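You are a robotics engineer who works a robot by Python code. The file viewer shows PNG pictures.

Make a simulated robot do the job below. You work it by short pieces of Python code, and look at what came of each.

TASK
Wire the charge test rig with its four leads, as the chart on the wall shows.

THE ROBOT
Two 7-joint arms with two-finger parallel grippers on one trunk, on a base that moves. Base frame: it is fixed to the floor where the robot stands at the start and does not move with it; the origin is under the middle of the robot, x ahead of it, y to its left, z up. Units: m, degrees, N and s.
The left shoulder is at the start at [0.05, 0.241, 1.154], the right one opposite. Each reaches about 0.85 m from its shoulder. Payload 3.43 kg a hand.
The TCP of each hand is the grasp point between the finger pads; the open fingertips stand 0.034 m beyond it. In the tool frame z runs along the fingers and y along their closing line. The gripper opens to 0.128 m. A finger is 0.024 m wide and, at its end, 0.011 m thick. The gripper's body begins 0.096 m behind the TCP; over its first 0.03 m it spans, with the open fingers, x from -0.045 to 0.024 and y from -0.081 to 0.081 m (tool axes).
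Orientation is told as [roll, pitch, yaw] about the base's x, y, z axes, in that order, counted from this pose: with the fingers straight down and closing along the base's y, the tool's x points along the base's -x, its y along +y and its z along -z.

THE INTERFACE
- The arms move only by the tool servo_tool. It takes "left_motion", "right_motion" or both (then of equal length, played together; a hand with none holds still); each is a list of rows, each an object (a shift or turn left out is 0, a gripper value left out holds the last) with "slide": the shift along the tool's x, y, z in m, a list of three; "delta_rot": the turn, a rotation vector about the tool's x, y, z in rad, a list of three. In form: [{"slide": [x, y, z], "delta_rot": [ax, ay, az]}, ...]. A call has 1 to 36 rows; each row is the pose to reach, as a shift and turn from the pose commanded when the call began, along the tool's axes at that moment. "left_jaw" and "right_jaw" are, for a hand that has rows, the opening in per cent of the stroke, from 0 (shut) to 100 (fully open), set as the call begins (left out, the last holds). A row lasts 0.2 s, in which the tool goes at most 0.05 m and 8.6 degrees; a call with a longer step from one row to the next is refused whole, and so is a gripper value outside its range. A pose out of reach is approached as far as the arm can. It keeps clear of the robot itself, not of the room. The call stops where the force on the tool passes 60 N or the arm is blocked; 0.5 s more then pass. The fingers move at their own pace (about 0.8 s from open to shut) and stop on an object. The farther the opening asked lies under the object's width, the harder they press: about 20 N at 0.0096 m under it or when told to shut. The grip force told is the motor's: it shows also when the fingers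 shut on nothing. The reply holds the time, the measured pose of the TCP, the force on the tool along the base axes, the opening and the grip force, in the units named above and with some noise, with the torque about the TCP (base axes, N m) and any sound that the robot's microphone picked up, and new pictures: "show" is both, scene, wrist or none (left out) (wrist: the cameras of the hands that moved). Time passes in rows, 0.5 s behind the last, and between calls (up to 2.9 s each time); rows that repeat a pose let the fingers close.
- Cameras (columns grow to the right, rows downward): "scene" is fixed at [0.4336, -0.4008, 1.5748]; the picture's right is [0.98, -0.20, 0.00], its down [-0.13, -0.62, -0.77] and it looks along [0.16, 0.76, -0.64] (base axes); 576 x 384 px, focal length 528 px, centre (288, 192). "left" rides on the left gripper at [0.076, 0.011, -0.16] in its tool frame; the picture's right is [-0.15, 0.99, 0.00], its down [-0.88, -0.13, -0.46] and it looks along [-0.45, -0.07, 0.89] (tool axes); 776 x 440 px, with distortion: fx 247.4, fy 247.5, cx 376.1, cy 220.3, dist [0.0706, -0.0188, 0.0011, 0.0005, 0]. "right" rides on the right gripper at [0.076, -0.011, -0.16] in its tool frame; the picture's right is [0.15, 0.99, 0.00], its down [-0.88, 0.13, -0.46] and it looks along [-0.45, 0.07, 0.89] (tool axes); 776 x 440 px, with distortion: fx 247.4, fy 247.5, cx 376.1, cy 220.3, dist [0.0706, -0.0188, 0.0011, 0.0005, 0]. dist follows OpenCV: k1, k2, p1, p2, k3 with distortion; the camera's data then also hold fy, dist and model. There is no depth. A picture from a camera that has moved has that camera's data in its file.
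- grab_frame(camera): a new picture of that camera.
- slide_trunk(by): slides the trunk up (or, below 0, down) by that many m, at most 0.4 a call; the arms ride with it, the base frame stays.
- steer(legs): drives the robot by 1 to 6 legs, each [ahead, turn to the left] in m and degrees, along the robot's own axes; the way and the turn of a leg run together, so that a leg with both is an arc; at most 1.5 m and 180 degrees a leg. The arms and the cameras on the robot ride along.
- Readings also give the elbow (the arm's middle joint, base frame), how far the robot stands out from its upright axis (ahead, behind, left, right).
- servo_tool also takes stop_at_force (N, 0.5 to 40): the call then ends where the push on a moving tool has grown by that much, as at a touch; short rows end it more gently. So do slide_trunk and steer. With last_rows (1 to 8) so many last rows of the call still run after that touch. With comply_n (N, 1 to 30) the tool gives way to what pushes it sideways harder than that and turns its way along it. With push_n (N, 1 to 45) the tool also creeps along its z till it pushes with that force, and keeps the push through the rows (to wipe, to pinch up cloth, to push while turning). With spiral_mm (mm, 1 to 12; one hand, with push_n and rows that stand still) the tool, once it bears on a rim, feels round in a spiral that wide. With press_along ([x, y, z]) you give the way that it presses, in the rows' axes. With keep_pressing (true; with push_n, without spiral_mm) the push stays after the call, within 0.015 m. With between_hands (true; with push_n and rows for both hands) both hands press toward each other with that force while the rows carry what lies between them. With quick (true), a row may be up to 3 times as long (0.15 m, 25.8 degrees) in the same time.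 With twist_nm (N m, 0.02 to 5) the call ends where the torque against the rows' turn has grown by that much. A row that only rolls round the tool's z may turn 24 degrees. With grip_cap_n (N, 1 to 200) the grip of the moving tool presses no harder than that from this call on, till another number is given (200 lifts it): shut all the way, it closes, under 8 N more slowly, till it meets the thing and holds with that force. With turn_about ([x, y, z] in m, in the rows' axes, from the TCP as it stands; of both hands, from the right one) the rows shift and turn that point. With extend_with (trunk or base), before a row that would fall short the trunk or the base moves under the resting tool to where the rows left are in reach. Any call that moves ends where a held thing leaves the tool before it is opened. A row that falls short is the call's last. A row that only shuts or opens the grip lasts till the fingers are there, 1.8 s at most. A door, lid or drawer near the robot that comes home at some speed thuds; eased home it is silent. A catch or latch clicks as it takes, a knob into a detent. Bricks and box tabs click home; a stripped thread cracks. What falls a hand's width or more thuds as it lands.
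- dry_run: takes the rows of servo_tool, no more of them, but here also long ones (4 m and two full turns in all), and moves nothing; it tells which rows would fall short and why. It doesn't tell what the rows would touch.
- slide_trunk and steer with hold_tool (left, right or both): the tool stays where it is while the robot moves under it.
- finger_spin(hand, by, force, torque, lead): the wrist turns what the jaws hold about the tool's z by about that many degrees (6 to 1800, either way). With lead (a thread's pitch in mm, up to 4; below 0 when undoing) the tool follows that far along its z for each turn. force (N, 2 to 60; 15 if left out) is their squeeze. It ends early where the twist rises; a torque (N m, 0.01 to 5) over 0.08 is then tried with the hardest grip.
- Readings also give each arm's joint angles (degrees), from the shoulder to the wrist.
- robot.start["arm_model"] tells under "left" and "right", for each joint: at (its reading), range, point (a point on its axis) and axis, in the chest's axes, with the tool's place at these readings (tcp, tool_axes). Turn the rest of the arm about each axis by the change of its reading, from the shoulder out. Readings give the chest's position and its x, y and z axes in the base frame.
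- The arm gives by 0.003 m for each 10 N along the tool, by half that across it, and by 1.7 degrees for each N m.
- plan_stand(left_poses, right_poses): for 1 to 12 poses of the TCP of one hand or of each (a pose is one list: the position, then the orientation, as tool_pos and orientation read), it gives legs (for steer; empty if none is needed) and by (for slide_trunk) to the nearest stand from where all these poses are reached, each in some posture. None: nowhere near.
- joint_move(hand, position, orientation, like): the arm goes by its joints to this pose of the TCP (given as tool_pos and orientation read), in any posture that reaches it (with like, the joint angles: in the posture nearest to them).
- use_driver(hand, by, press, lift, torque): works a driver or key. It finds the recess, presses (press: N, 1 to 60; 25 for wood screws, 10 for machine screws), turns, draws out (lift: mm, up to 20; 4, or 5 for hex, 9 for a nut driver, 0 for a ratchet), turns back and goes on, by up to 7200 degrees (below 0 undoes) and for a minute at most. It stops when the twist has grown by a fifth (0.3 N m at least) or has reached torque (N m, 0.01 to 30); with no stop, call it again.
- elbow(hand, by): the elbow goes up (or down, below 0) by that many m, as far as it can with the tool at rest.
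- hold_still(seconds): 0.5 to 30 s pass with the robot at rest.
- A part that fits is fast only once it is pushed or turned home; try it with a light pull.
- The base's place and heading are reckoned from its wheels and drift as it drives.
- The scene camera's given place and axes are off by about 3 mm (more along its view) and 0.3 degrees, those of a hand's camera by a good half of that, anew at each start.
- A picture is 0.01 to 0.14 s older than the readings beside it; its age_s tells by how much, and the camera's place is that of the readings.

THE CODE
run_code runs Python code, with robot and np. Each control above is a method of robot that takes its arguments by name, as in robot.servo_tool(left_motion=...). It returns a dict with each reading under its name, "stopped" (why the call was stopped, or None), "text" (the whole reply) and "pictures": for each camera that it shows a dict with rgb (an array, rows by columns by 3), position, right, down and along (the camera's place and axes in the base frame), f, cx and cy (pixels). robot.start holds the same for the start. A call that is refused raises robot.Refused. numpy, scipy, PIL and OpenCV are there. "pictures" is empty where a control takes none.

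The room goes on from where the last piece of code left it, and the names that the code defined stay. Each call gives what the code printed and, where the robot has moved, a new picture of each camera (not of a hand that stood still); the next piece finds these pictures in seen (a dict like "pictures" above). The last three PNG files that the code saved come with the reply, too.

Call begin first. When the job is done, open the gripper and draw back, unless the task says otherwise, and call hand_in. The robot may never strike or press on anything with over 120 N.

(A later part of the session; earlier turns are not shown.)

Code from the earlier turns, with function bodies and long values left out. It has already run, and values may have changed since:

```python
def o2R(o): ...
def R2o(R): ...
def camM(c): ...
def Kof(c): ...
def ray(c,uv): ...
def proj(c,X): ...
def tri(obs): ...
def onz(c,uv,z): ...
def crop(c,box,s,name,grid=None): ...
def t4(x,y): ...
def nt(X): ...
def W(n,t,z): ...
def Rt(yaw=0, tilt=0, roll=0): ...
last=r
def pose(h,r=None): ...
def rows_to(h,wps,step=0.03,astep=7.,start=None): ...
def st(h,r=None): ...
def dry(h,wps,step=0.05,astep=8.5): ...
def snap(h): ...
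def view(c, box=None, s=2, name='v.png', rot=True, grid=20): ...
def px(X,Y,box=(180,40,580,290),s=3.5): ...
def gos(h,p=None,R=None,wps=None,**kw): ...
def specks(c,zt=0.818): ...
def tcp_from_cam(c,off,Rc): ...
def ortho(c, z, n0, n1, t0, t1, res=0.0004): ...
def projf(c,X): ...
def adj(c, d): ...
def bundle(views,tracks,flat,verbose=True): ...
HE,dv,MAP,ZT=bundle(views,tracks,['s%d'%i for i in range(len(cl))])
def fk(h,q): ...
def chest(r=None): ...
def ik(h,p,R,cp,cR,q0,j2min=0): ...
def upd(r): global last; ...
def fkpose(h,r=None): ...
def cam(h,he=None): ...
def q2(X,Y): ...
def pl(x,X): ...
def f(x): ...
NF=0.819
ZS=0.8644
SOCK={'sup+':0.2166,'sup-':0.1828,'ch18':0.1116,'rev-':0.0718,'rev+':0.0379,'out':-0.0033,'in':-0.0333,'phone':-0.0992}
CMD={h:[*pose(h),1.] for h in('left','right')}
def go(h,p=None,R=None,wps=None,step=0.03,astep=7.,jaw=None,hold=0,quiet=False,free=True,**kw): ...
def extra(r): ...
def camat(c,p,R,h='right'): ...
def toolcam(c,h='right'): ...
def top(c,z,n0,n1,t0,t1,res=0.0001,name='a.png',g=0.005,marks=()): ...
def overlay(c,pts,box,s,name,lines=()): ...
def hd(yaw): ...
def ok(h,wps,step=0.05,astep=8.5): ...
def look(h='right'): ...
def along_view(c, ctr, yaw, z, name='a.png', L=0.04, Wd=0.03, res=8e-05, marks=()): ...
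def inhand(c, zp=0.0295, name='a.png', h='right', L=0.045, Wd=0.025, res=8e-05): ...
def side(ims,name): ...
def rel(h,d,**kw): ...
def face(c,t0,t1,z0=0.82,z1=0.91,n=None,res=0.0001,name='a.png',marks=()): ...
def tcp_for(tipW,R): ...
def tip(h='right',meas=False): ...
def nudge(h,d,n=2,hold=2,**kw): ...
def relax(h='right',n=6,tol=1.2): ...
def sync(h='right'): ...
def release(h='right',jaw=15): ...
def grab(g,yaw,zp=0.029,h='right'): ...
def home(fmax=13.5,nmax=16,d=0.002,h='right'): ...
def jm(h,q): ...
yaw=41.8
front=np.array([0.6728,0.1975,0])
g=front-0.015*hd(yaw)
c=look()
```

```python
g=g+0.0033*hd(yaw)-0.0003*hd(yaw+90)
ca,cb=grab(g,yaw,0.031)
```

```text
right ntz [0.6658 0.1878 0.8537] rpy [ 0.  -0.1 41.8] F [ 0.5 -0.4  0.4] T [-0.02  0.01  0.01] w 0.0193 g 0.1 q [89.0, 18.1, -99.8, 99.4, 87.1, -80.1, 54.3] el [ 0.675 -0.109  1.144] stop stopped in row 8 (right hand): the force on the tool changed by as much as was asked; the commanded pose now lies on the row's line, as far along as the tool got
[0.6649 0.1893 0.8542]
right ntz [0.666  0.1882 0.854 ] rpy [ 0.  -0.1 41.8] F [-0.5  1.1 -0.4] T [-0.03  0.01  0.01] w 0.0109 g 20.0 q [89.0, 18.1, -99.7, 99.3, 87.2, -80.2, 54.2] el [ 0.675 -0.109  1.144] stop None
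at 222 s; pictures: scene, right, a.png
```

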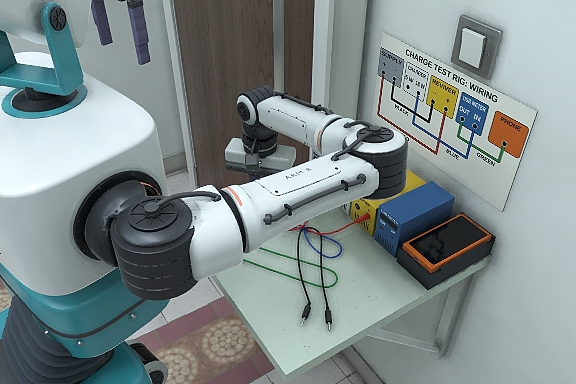

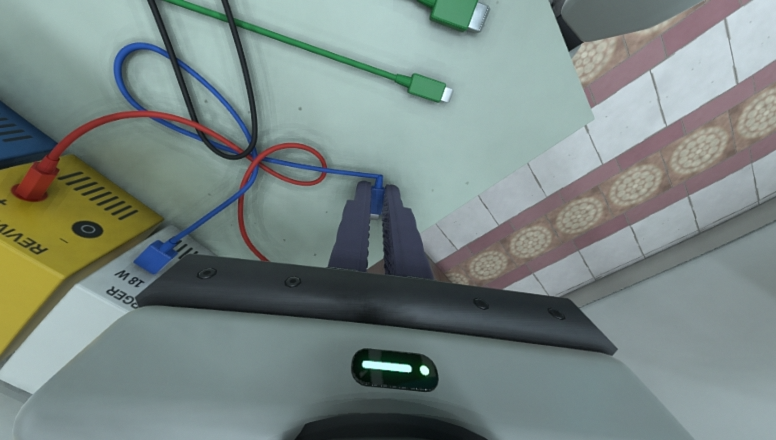

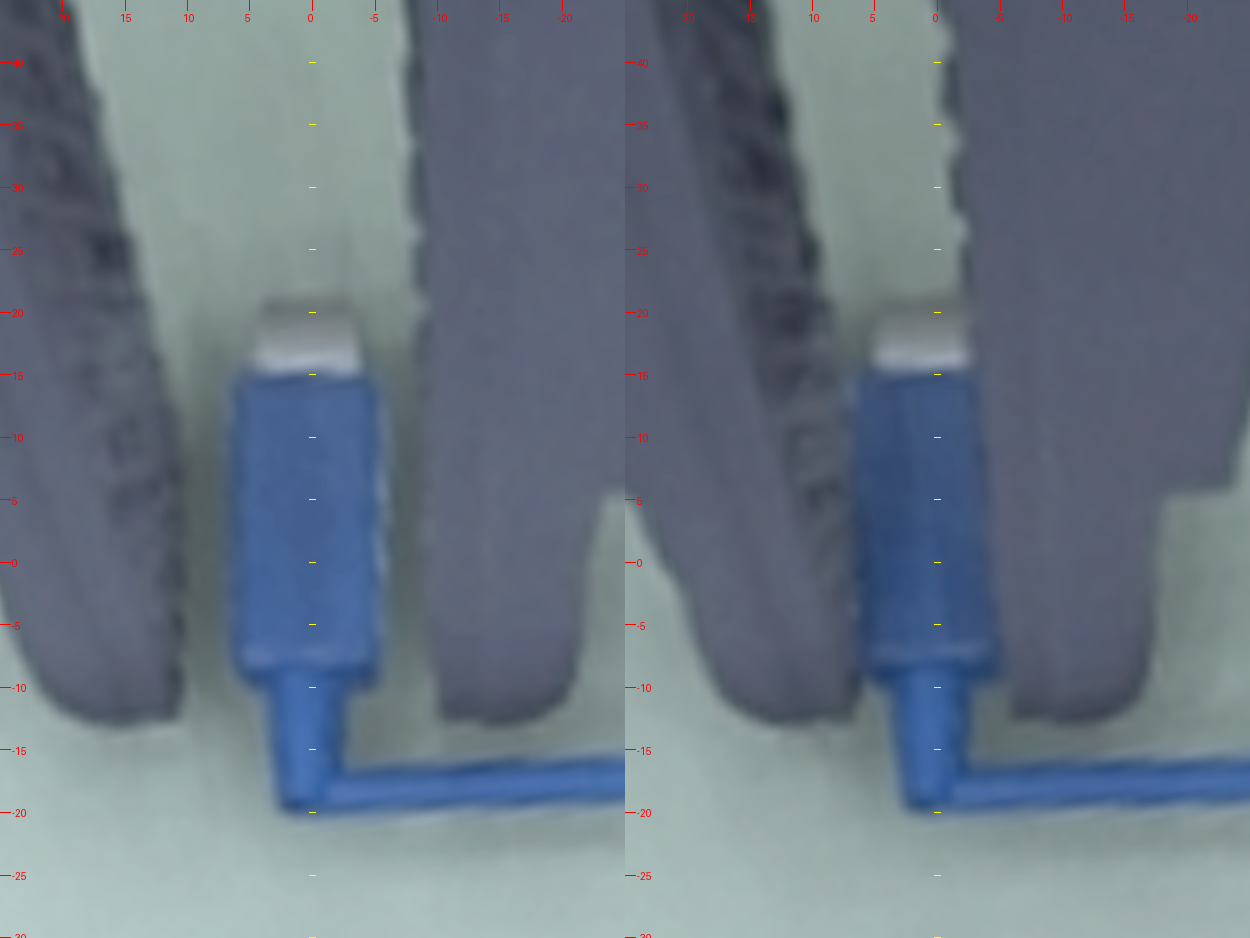

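```python
TIP=np.array([-0.0205,0.0008,0.031]); k='in'; R=Rt(0,0)
gos('right',wps=[(W(0.668,0.185,0.89),None),(W(0.69,0.12,0.925),Rt(5,0)),(W(0.72,0.05,0.925),Rt(-15,0))],step=0.008,astep=5,hold=1,stop_at_force=4)
c=look(); view(c,(150,0,600,280),3,'a.png')
assert not last['stopped']
gos('right',wps=[(W(0.76,-0.025,0.91),Rt(-10,0))],step=0.005,astep=5,hold=2,stop_at_force=4)
c=look(); view(c,(150,0,600,280),3,'b.png')
```

```text
right ntz [0.7184 0.0503 0.925 ] rpy [  0.    0.  -15.1] F [-0.9  0.   0. ] T [ 0.06 -0.02 -0.02] w 0.0109 g 19.7 q [95.9, 43.4, -96.2, 108.7, 93.4, -86.6, 94.6] el [ 0.643 -0.242  1.178] stop None
right ntz [ 0.7594 -0.0231  0.9104] rpy [  0.1   0.2 -10.1] F [ 1.  -0.1 -0.1] T [ 0.01  0.01 -0.01] w 0.0108 g 20.1 q [93.5, 53.6, -96.3, 104.9, 91.3, -86.2, 75.8] el [ 0.62  -0.288  1.164] stop None
at 234 s; pictures: scene, right, a.png, b.png
```

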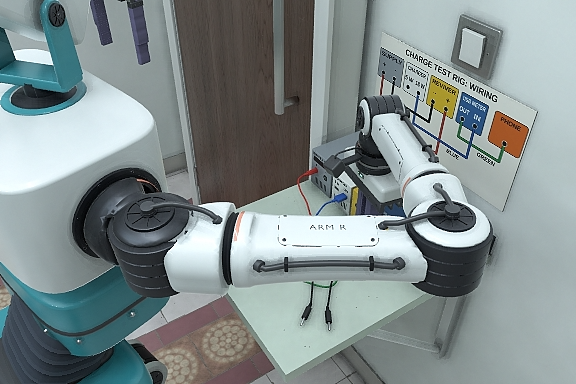

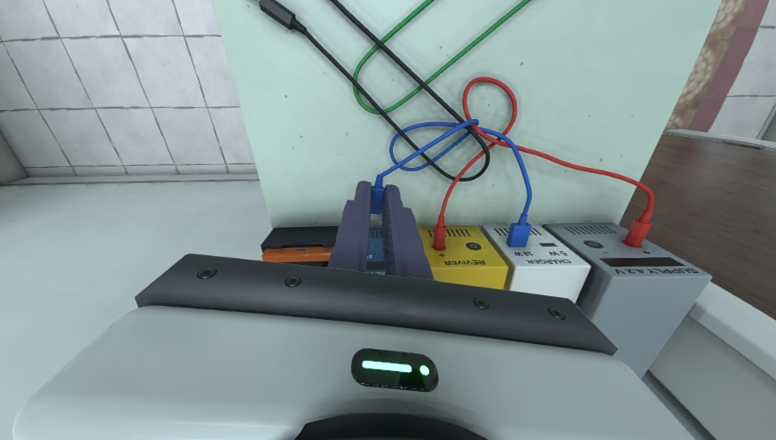

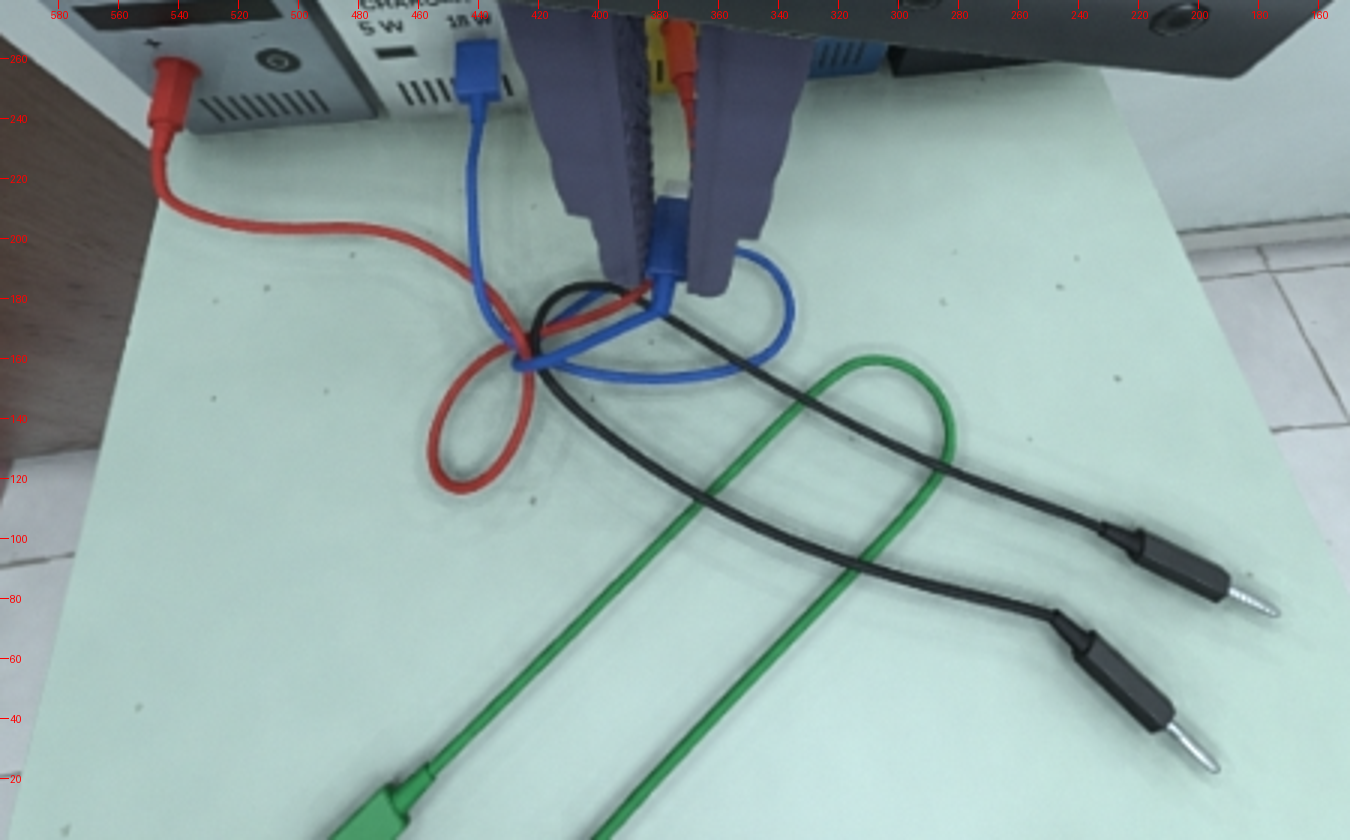

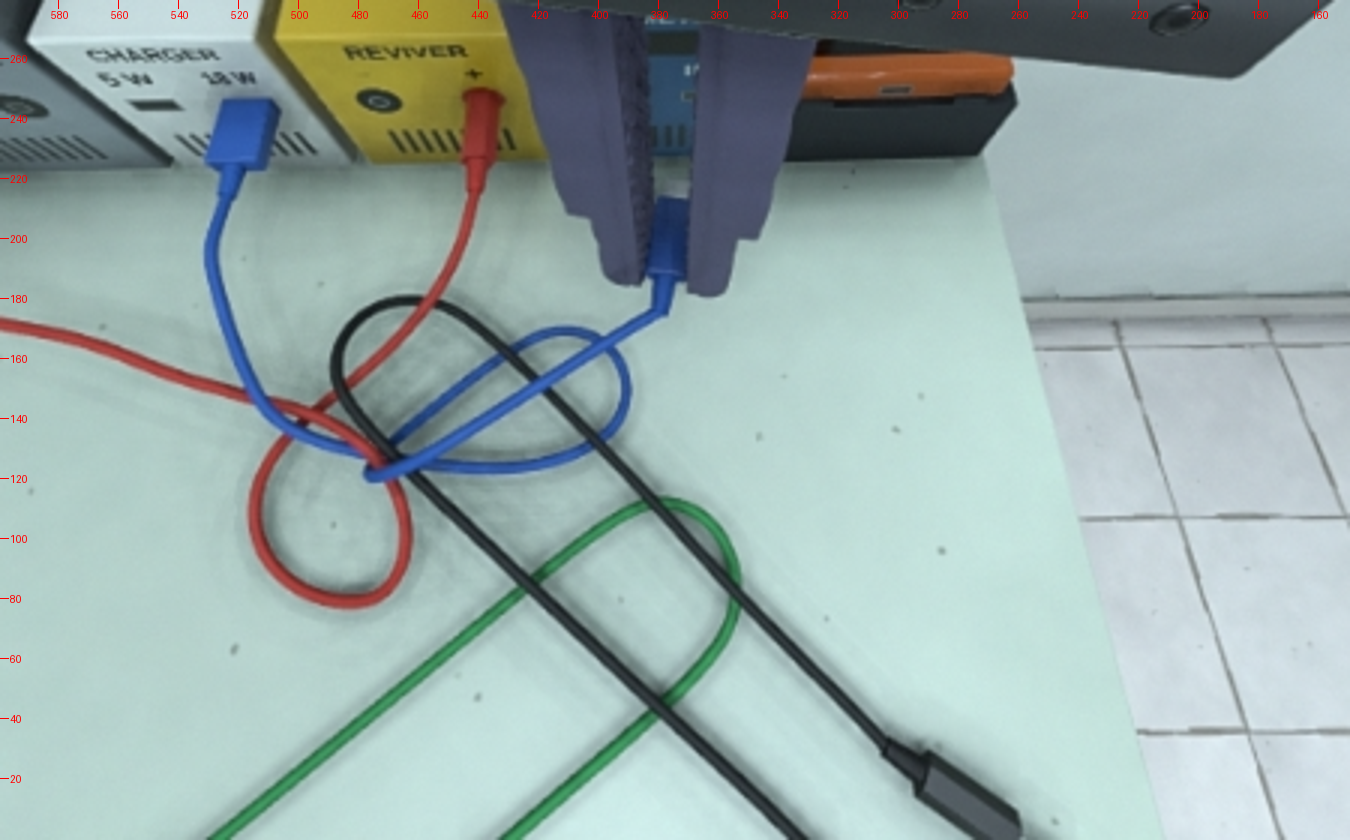

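```python
gos('right',tcp_for(W(NF-.008,SOCK[k],ZS),R),R,step=0.004,astep=3,hold=3)
c=look(); print(tip(),nt(fkpose('right')[0]+fkpose('right')[1]@TIP))
side([inhand(c,.031,name=None),face(c,SOCK[k]-.03,SOCK[k]+.03,name=None)],'a.png'); face(c,-0.12,0.09,res=.00015,name='b.png')
```

```text
right ntz [ 0.7892 -0.0331  0.8946] rpy [ 0.1  0.2 -0.1] F [-0.8 -0.1 -0.9] T [0. 0. 0.] w 0.0108 g 19.9 q [91.7, 52.0, -97.1, 97.2, 90.5, -84.3, 59.6] el [ 0.623 -0.281  1.16 ] stop None
[ 0.8106 -0.033   0.8642] [ 0.81   -0.0322  0.8644]
at 236 s; pictures: scene, right, a.png, b.png
```

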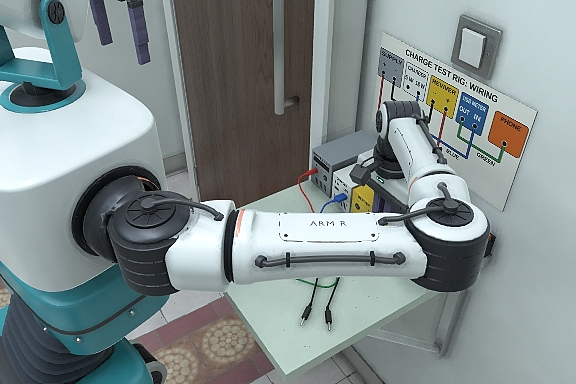

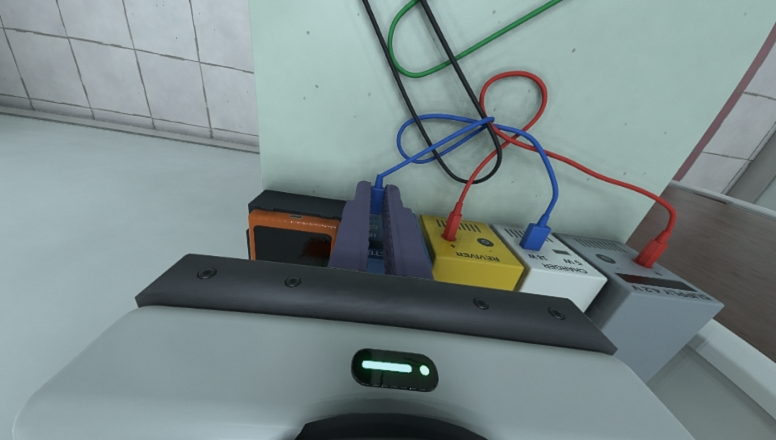

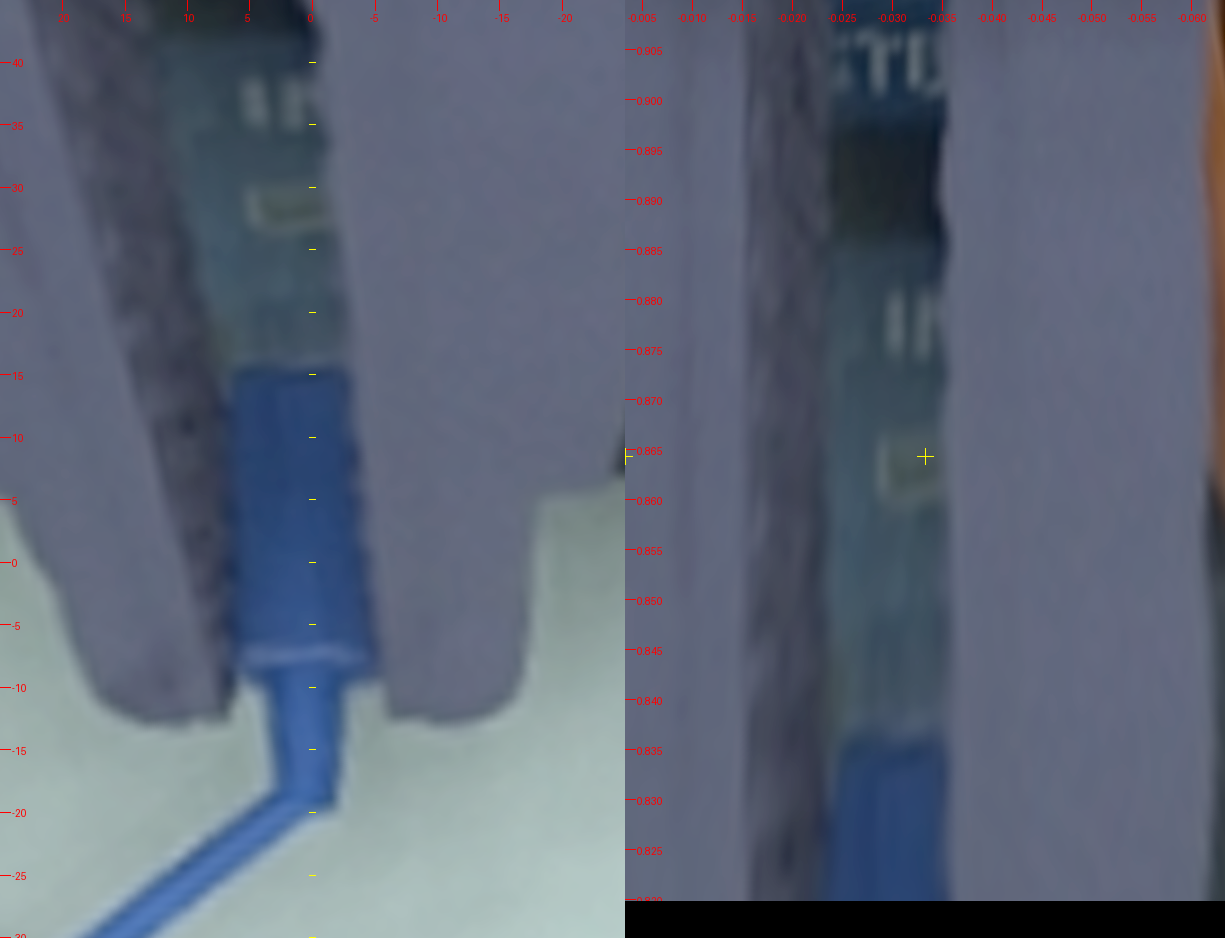

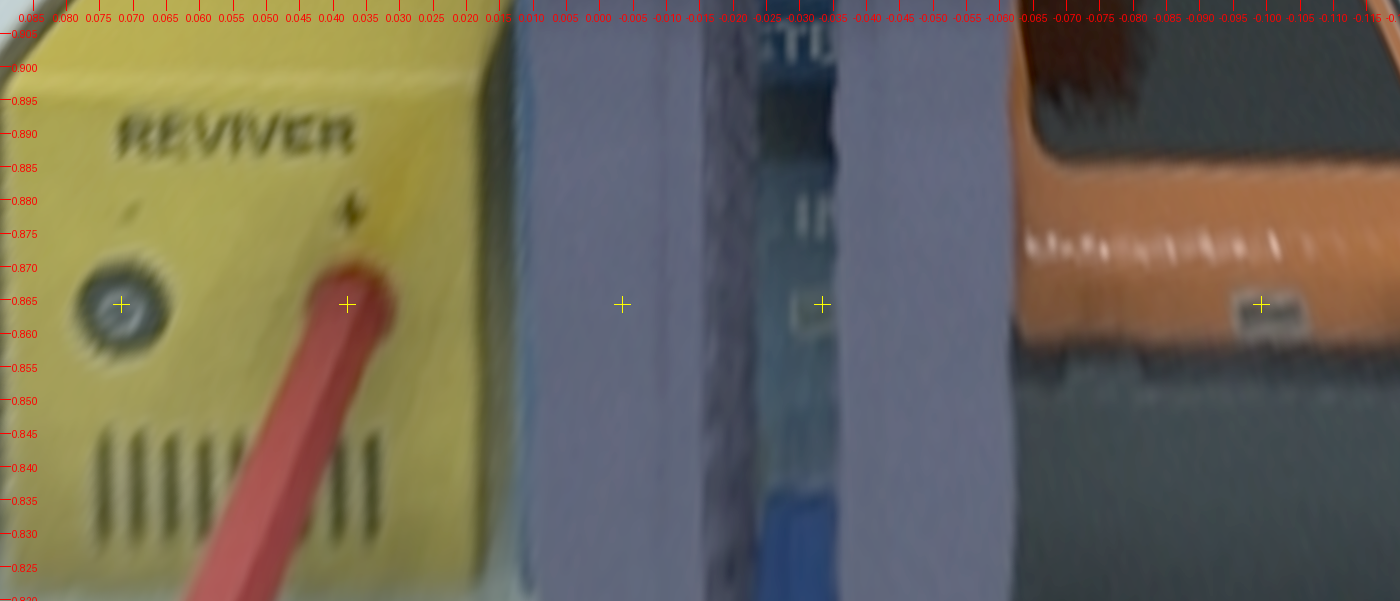

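```python
def ftip(): p,Rr=fkpose('right'); return nt(p+Rr@TIP)
go('right',tcp_for(W(NF-.003,SOCK[k]-.0006,ZS+.0002),R),R,step=0.003,hold=2); print(tip(),ftip())
r=rel('right',(0.008,0,0),step=0.0005,stop_at_force=4); print(tip(meas=True),ftip())
c=look(); side([inhand(c,.031,name=None),face(c,SOCK[k]-.03,SOCK[k]+.03,name=None)],'a.png')
```

```text
right ntz [ 0.7968 -0.0343  0.8967] rpy [ 0.1  0.2 -0.1] F [-0.3  0.4 -0.3] T [0.   0.01 0.02] w 0.0108 g 19.9 q [91.7, 51.5, -96.9, 95.7, 90.7, -84.5, 58.6] el [ 0.628 -0.28   1.162] stop None
[ 0.8163 -0.0338  0.8648] [ 0.8158 -0.0328  0.8656]
right ntz [ 0.7987 -0.0338  0.8956] rpy [ 0.1  0.2 -0.1] F [-0.5 -0.2  0.5] T [0.   0.01 0.01] w 0.0108 g 19.9 q [91.5, 51.3, -96.8, 95.0, 90.6, -84.4, 58.2] el [ 0.625 -0.277  1.16 ] stop stopped in row 10 (right hand): the force on the tool changed by as much as was asked; the commanded pose now lies on the row's line, as far along as the tool got
   >> stopped in row 10 (right hand): the force on the tool changed by as much as was asked; the commanded pose now lies on the row's line, as far along as the tool got
[ 0.8191 -0.0329  0.8645] [ 0.8189 -0.0333  0.8647]
at 240 s; pictures: scene, right, a.png
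```

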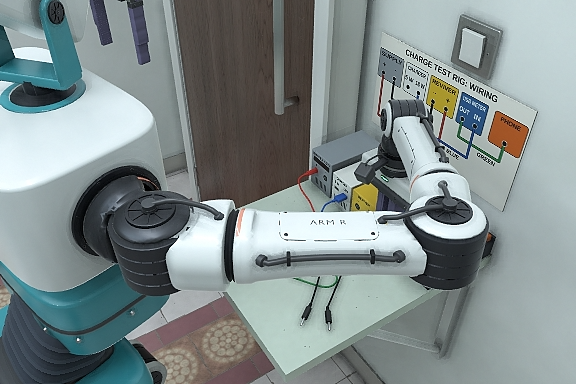

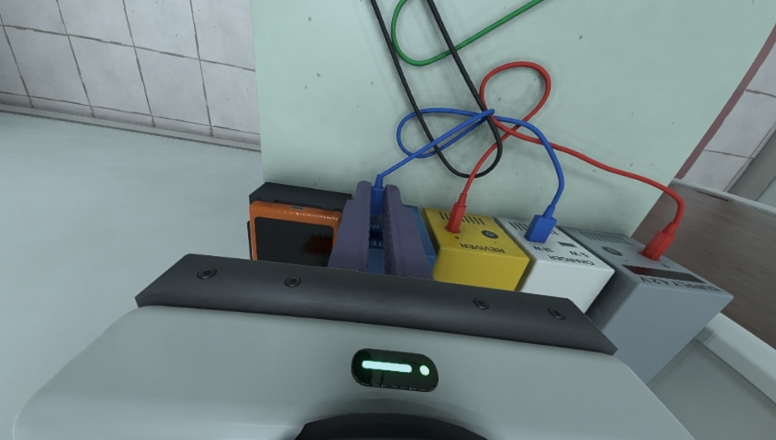

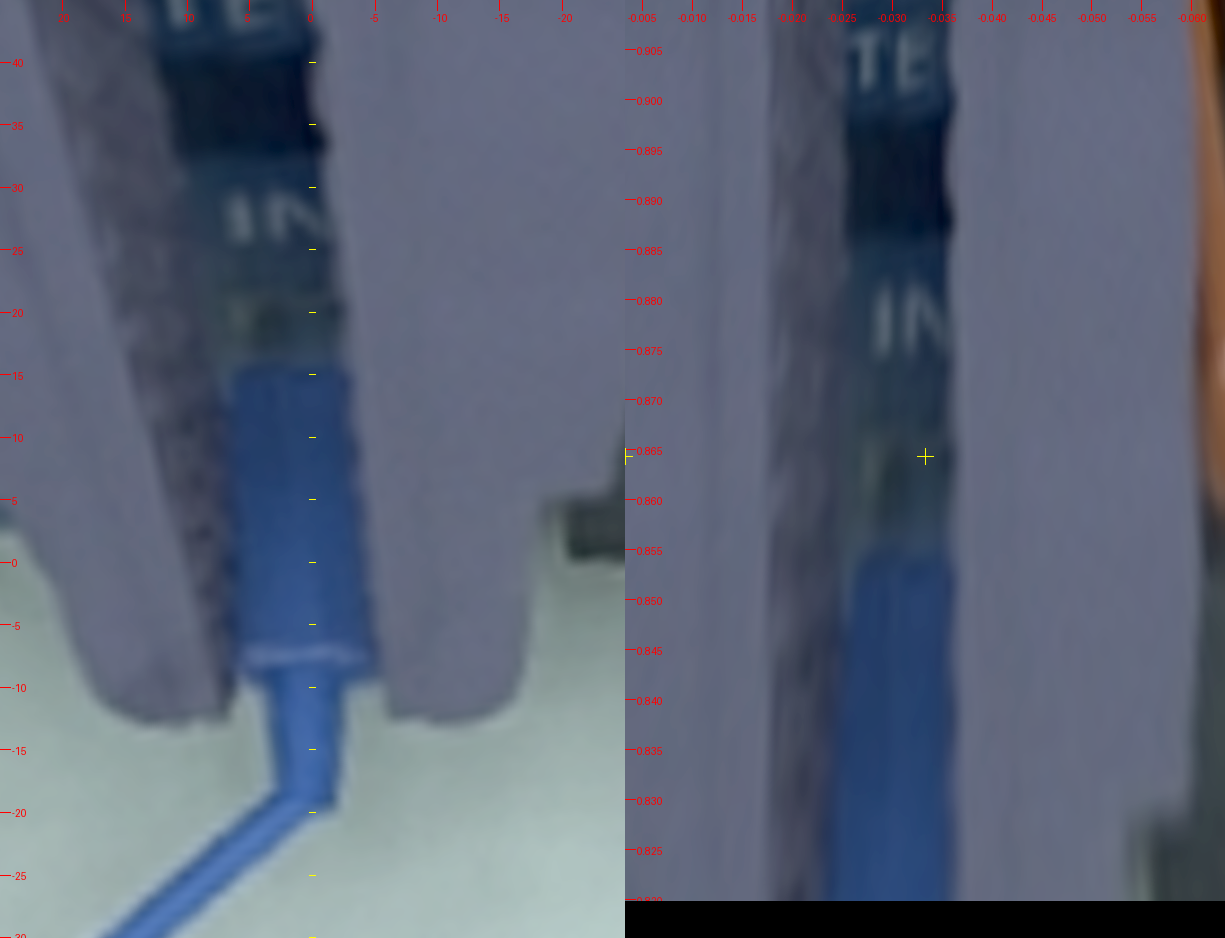

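```python
home(fmax=9.5,d=0.0015,nmax=12)
c=look(); inhand(c,.031,name='a.png'); print(tip(meas=True),ftip())
```

```text
fk [ 0.7981 -0.0339  0.896 ] meas [ 0.7988 -0.0338  0.8956] F [-3.4 -0.8  0.9] T [-0.02  0.08 -0.03] w 0.0108
fk [ 0.7987 -0.0338  0.896 ] meas [ 0.7995 -0.0345  0.8966] F [-6.4  0.7 -0.5] T [-0.03  0.19 -0.03] w 0.0108
fk [ 0.7992 -0.0341  0.896 ] meas [ 0.7996 -0.0345  0.8966] F [-5.8  0.5 -0.9] T [0.02 0.25 0.01] w 0.0108
fk [ 0.8001 -0.0341  0.8955] meas [ 0.7999 -0.0339  0.8959] F [-7.7 -0.1  1.6] T [-0.03  0.2  -0.04] w 0.0108
fk [ 0.8011 -0.0341  0.8956] meas [ 0.8021 -0.0332  0.8964] F [-9.2 -1.4  1.4] T [-0.09  0.26 -0.02] w 0.0108
fk [ 0.8016 -0.0343  0.8962] meas [ 0.8025 -0.0334  0.8965] F [-10.5   0.7   1.4] T [-0.01  0.32 -0.03] w 0.0108
[ 0.8224 -0.0326  0.8651] [ 0.8215 -0.0336  0.8648]
at 245 s; pictures: scene, a.png
```

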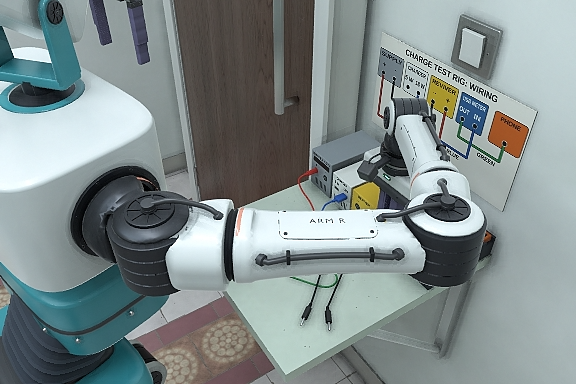

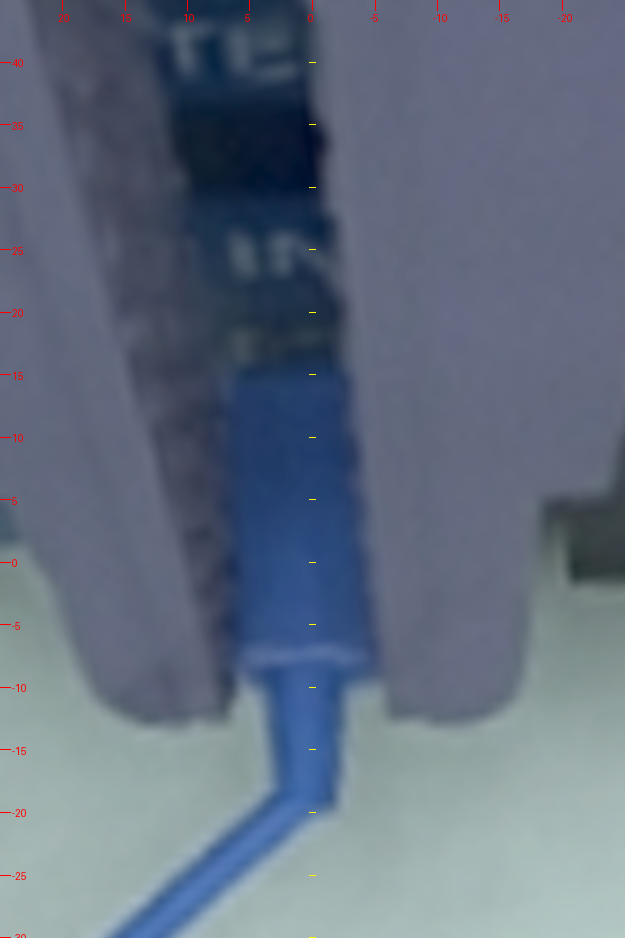

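```python
home(fmax=14.5,d=0.0015,nmax=8)
c=look(); inhand(c,.031,name='a.png'); print(tip(meas=True),ftip())
```

```text
fk [ 0.8046 -0.0343  0.8959] meas [ 0.8052 -0.0339  0.8963] F [-8.9  1.9  0. ] T [ 0.04  0.3  -0.01] w 0.0108
   >> heard: snap
fk [ 0.8049 -0.0341  0.8961] meas [ 0.8054 -0.0339  0.8964] F [-11.4   1.3   0.9] T [-0.02  0.29 -0.01] w 0.0108
fk [ 0.8043 -0.034   0.8955] meas [ 0.8056 -0.0338  0.8964] F [-14.4  -2.2   0.3] T [-0.08  0.42 -0.07] w 0.0108
fk [ 0.8051 -0.0333  0.8947] meas [ 0.8057 -0.0339  0.8965] F [-15.7  -0.5   1.6] T [-0.02  0.47 -0.01] w 0.0108
[ 0.8253 -0.0331  0.865 ] [ 0.8248 -0.0325  0.8632]
at 249 s; pictures: scene, right, a.png
```

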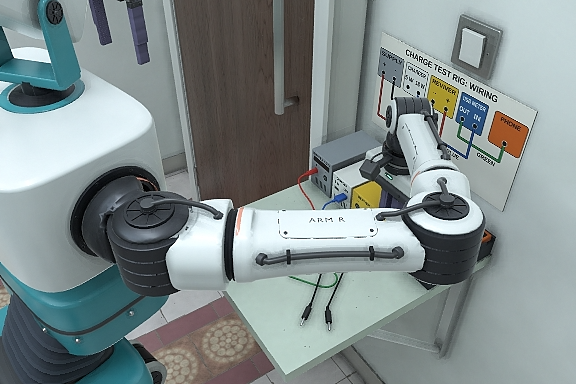

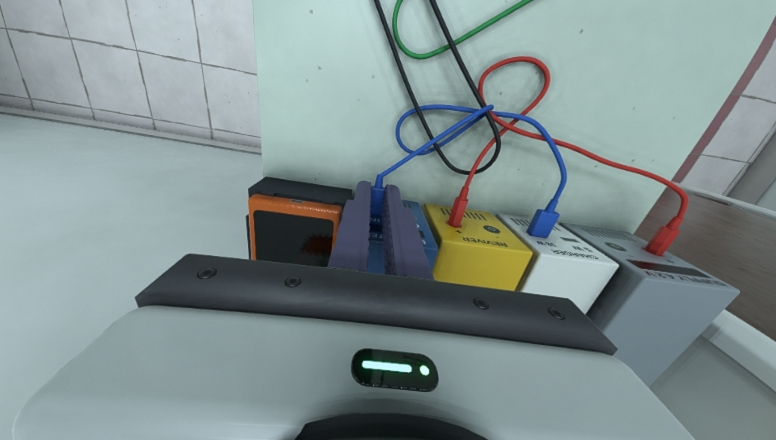

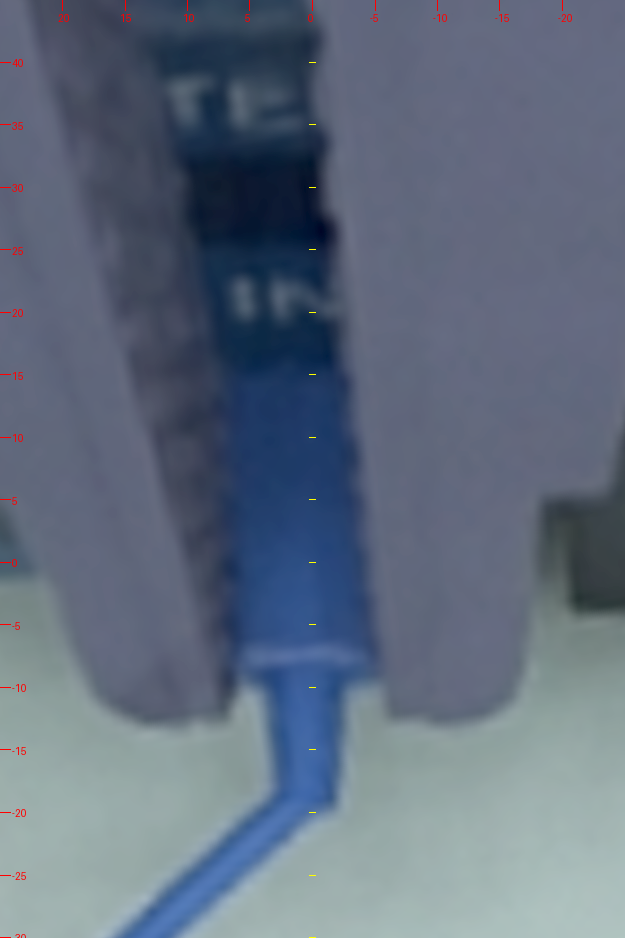

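```python
relax(); release(jaw=15)
gos('right',W(0.70,0.02,0.96),Rt(0,0),jaw=80,hold=3)
c=look(); view(c,(150,0,600,280),3,'a.png'); top(c,ZT+.005,0.53,0.68,-0.16,0.0,res=.00013,name='b.png')
```

```text
fk [ 0.8058 -0.0345  0.8962] meas [ 0.8053 -0.034   0.8963] F [-8.3  1.7 -1. ] T [ 0.05  0.25 -0.01] w 0.0108
fk [ 0.8042 -0.0344  0.8953] meas [ 0.8049 -0.0339  0.8961] F [-1.3 -1.  -2.9] T [-0.01  0.12 -0.04] w 0.0108
fk [ 0.8049 -0.0344  0.8958] meas [ 0.8049 -0.034   0.8962] F [-2.3  1.7 -2.5] T [-0.    0.08  0.  ] w 0.0108
fk [ 0.8046 -0.0342  0.8959] meas [ 0.8049 -0.034   0.8961] F [-1.5 -0.6 -0.8] T [-0.04  0.05 -0.03] w 0.0108
relaxed [-0.3 -1.1  0.6]
right ntz [ 0.8048 -0.0339  0.896 ] rpy [0.2 0.  0. ] F [ 0.2 -0.2 -0.1] T [-0.01 -0.02  0.01] w 0.0191 g 0.0 q [91.1, 50.8, -96.3, 93.8, 90.3, -84.5, 57.4] el [ 0.628 -0.274  1.158] stop None
right ntz [ 0.773  -0.0339  0.9436] rpy [ 0.1 -0.1  0. ] F [ 0.2  0.6 -0.8] T [-0.   -0.01 -0.02] w 0.0191 g 0.0 q [95.4, 54.1, -93.1, 101.9, 93.3, -90.5, 62.1] el [ 0.618 -0.29   1.176] stop None
right ntz [0.6996 0.0203 0.9596] rpy [-0.3  0.2 -0.1] F [-0.3 -0.2 -0.4] T [-0.01 -0.01  0.04] w 0.1022 g 0.1 q [96.9, 49.8, -91.8, 115.2, 95.6, -91.6, 80.0] el [ 0.625 -0.271  1.188] stop None
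at 262 s; pictures: scene, right, a.png, b.png
```

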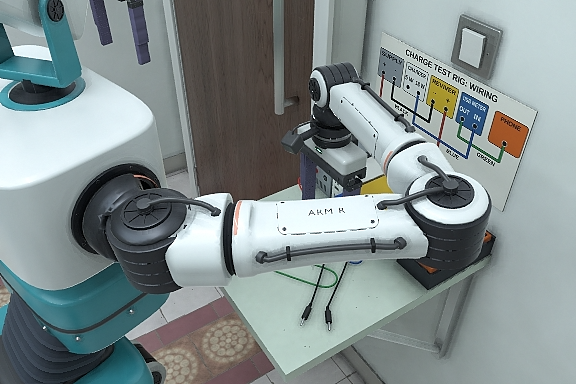

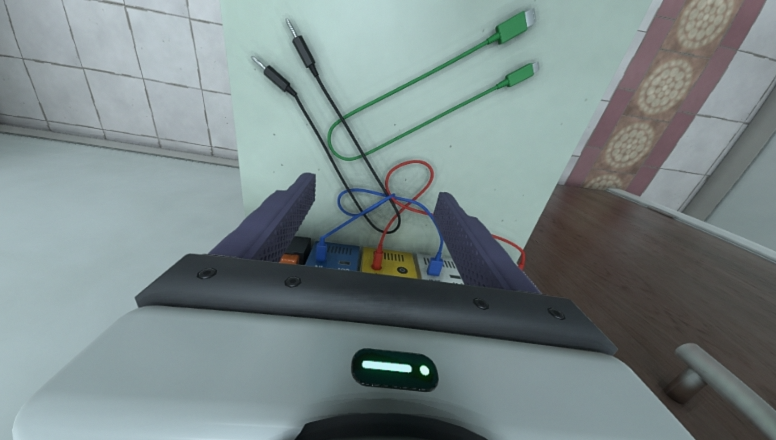

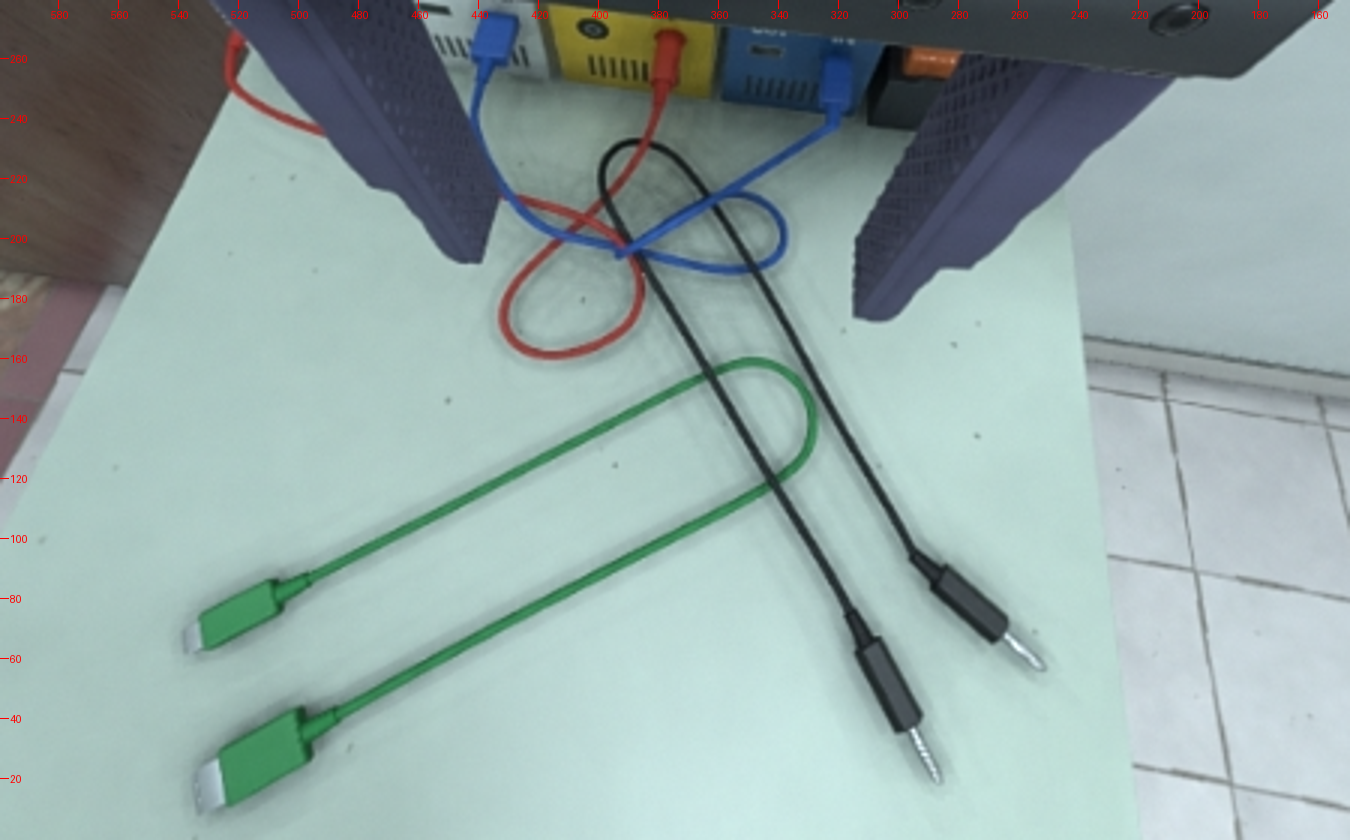

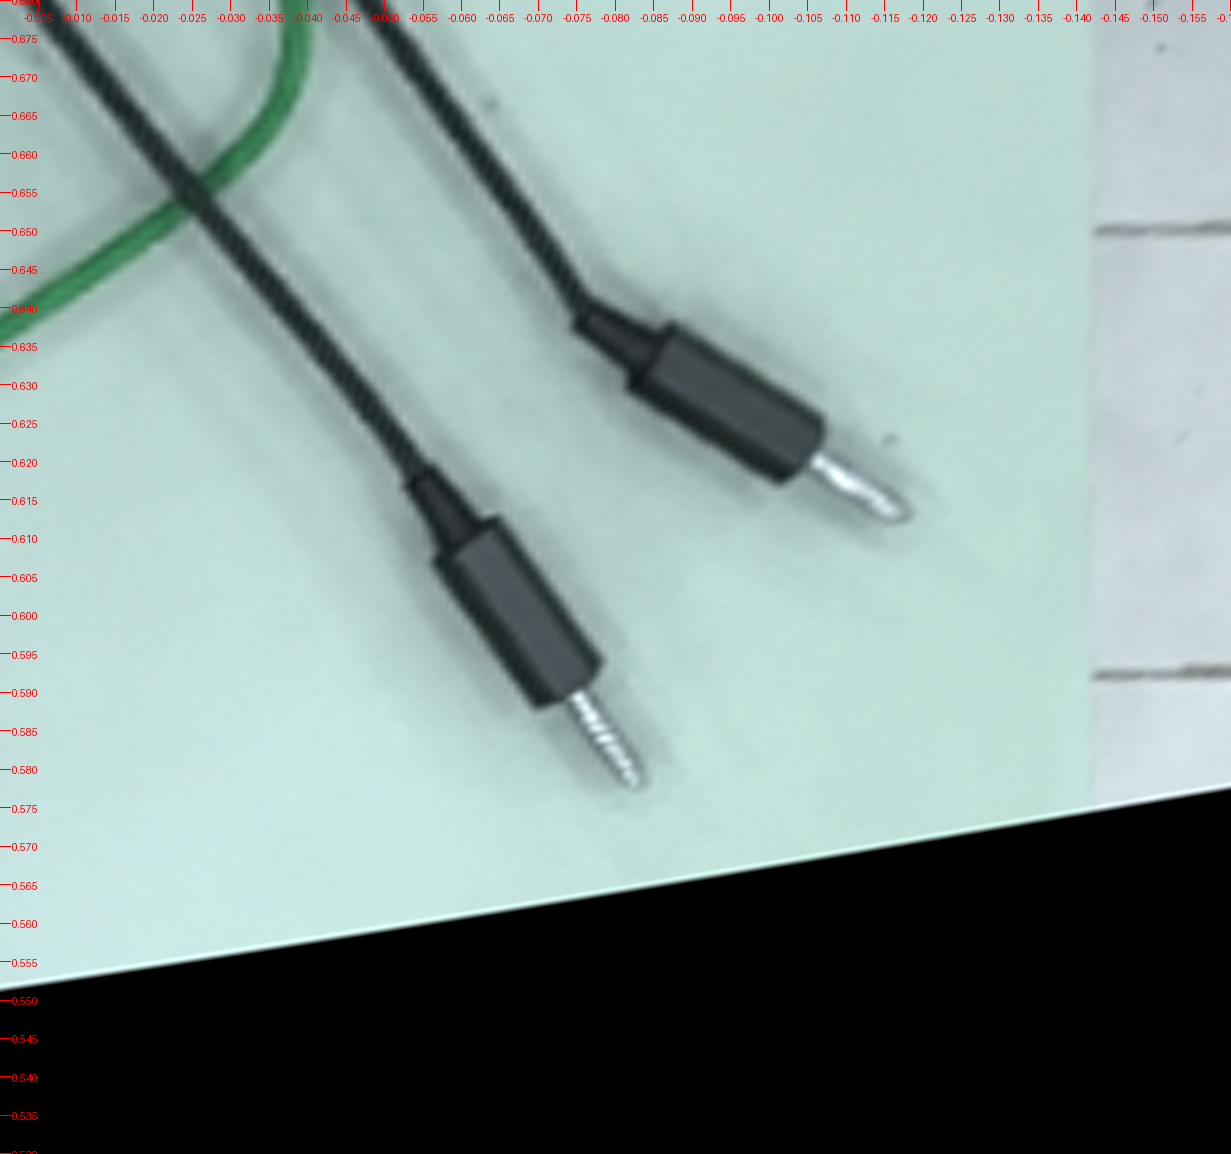

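```python
yaw=215.4; front=np.array([0.591,-0.074,0]); g=front-0.0155*hd(yaw)
gos('right',wps=[(W(0.66,-0.01,0.95),Rt(100,0)),(W(g[0],g[1],0.92),Rt(yaw,0))],jaw=15,hold=1,astep=8)
gos('right',W(g[0],g[1],ZT+.034+.018),None,hold=3,step=0.012)
c=look(); along_view(c,g,yaw,ZT+.005); print(nt(CMD['right'][0]),g)
```

```text
DRY: right hand would fall short: row 22, 23, 24, 25, 26 (row 22: joint 7 at its end (1 is at the shoulder); short by 0.001 m and 87.0 degrees; another posture of the arm reaches the last pose; with extend_with the robot looks for a place from which the rows are in reach)
Traceback (most recent call last):
  File "code60", line 3, in <module>
    gos('right',wps=[(W(0.66,-0.01,0.95),Rt(100,0)),(W(g[0],g[1],0.92),Rt(yaw,0))],jaw=15,hold=1,astep=8)
    ~~~^^^^^^^^^^^^^^^^^^^^^^^^^^^^^^^^^^^^^^^^^^^^^^^^^^^^^^^^^^^^^^^^^^^^^^^^^^^^^^^^^^^^^^^^^^^^^^^^^^
  File "code11", line 10, in gos
    assert ok(h,wps),'not reachable'
           ~~^^^^^^^
AssertionError: not reachable
at 262 s; pictures: scene
```

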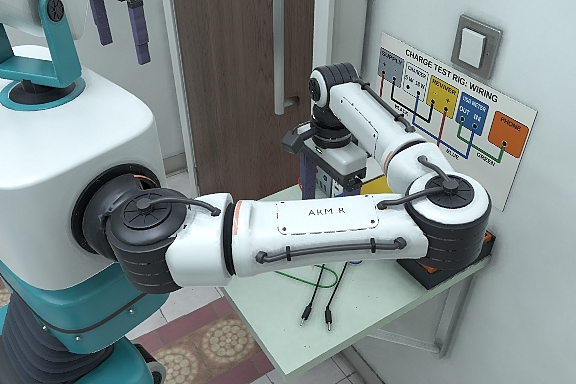

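```python
gos('right',W(0.66,-0.01,0.95),Rt(100,0),jaw=15,astep=8)
gos('right',W(g[0],g[1],0.92),Rt(yaw,0),hold=1,astep=8)
gos('right',W(g[0],g[1],ZT+.034+.018),None,hold=3,step=0.012)
c=look(); along_view(c,g,yaw,ZT+.005); print(nt(CMD['right'][0]),g)
```

```text
right ntz [ 0.6588 -0.0105  0.95  ] rpy [  0.    0.1 100.1] F [-0.2 -0.7 -0.5] T [-0.01  0.01  0.03] w 0.0187 g 0.0 q [95.9, 57.6, -91.0, 126.1, 94.9, -91.5, -17.0] el [ 0.601 -0.304  1.177] stop None
right ntz [ 0.6041 -0.0648  0.9204] rpy [   0.3   -0.1 -144.5] F [0.4 0.  0.6] T [ 0.02  0.01 -0.01] w 0.0187 g 0.1 q [88.0, 72.2, -89.3, 140.6, 88.6, -90.0, -132.6] el [ 0.548 -0.36   1.16 ] stop None
right ntz [ 0.6033 -0.0656  0.8711] rpy [   0.2   -0.1 -144.6] F [ 0.1 -1.   0.7] T [0.   0.01 0.02] w 0.0187 g 0.1 q [82.3, 71.7, -94.6, 139.7, 79.2, -84.4, -132.2] el [ 0.55  -0.359  1.14 ] stop None
[ 0.6036 -0.0652  0.8713] [ 0.6036 -0.065   0.    ]
at 270 s; pictures: scene, right, a.png
```

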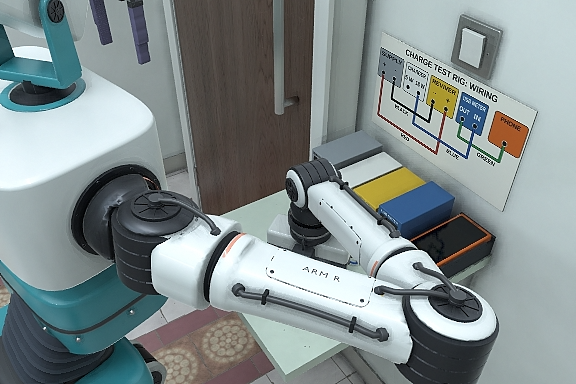

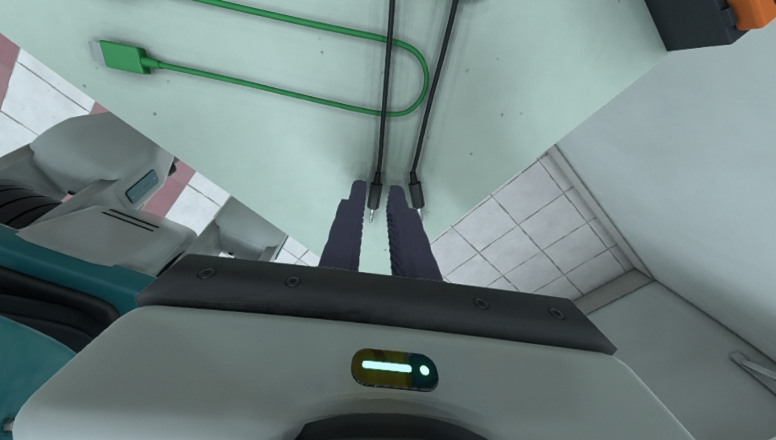

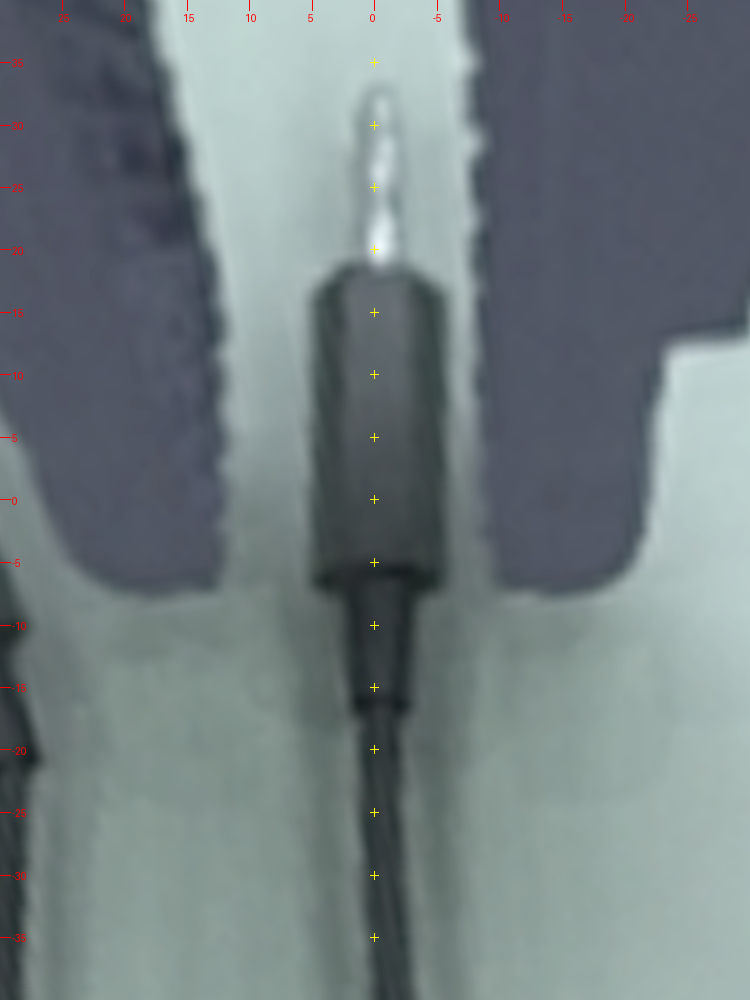

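```python
g=g+0.001*hd(yaw)-0.0006*hd(yaw+90)
ca,cb=grab(g,yaw,0.029)
```

```text
right ntz [ 0.6031 -0.0642  0.8539] rpy [   0.2   -0.2 -144.7] F [-0.4 -0.8  0.7] T [ 0.03 -0.    0.01] w 0.0188 g 0.1 q [80.6, 70.9, -97.0, 139.0, 75.8, -82.2, -131.5] el [ 0.551 -0.357  1.134] stop stopped in row 8 (right hand): the force on the tool changed by as much as was asked; the commanded pose now lies on the row's line, as far along as the tool got
[ 0.6028 -0.0633  0.8536]
right ntz [ 0.6037 -0.064   0.8549] rpy [   0.2   -0.2 -144.7] F [-0.1 -0.7 -0.3] T [-0.01 -0.02 -0.02] w 0.0102 g 19.5 q [80.6, 71.0, -97.0, 138.9, 75.9, -82.2, -131.7] el [ 0.551 -0.357  1.134] stop None
at 276 s; pictures: scene, right, a.png
```

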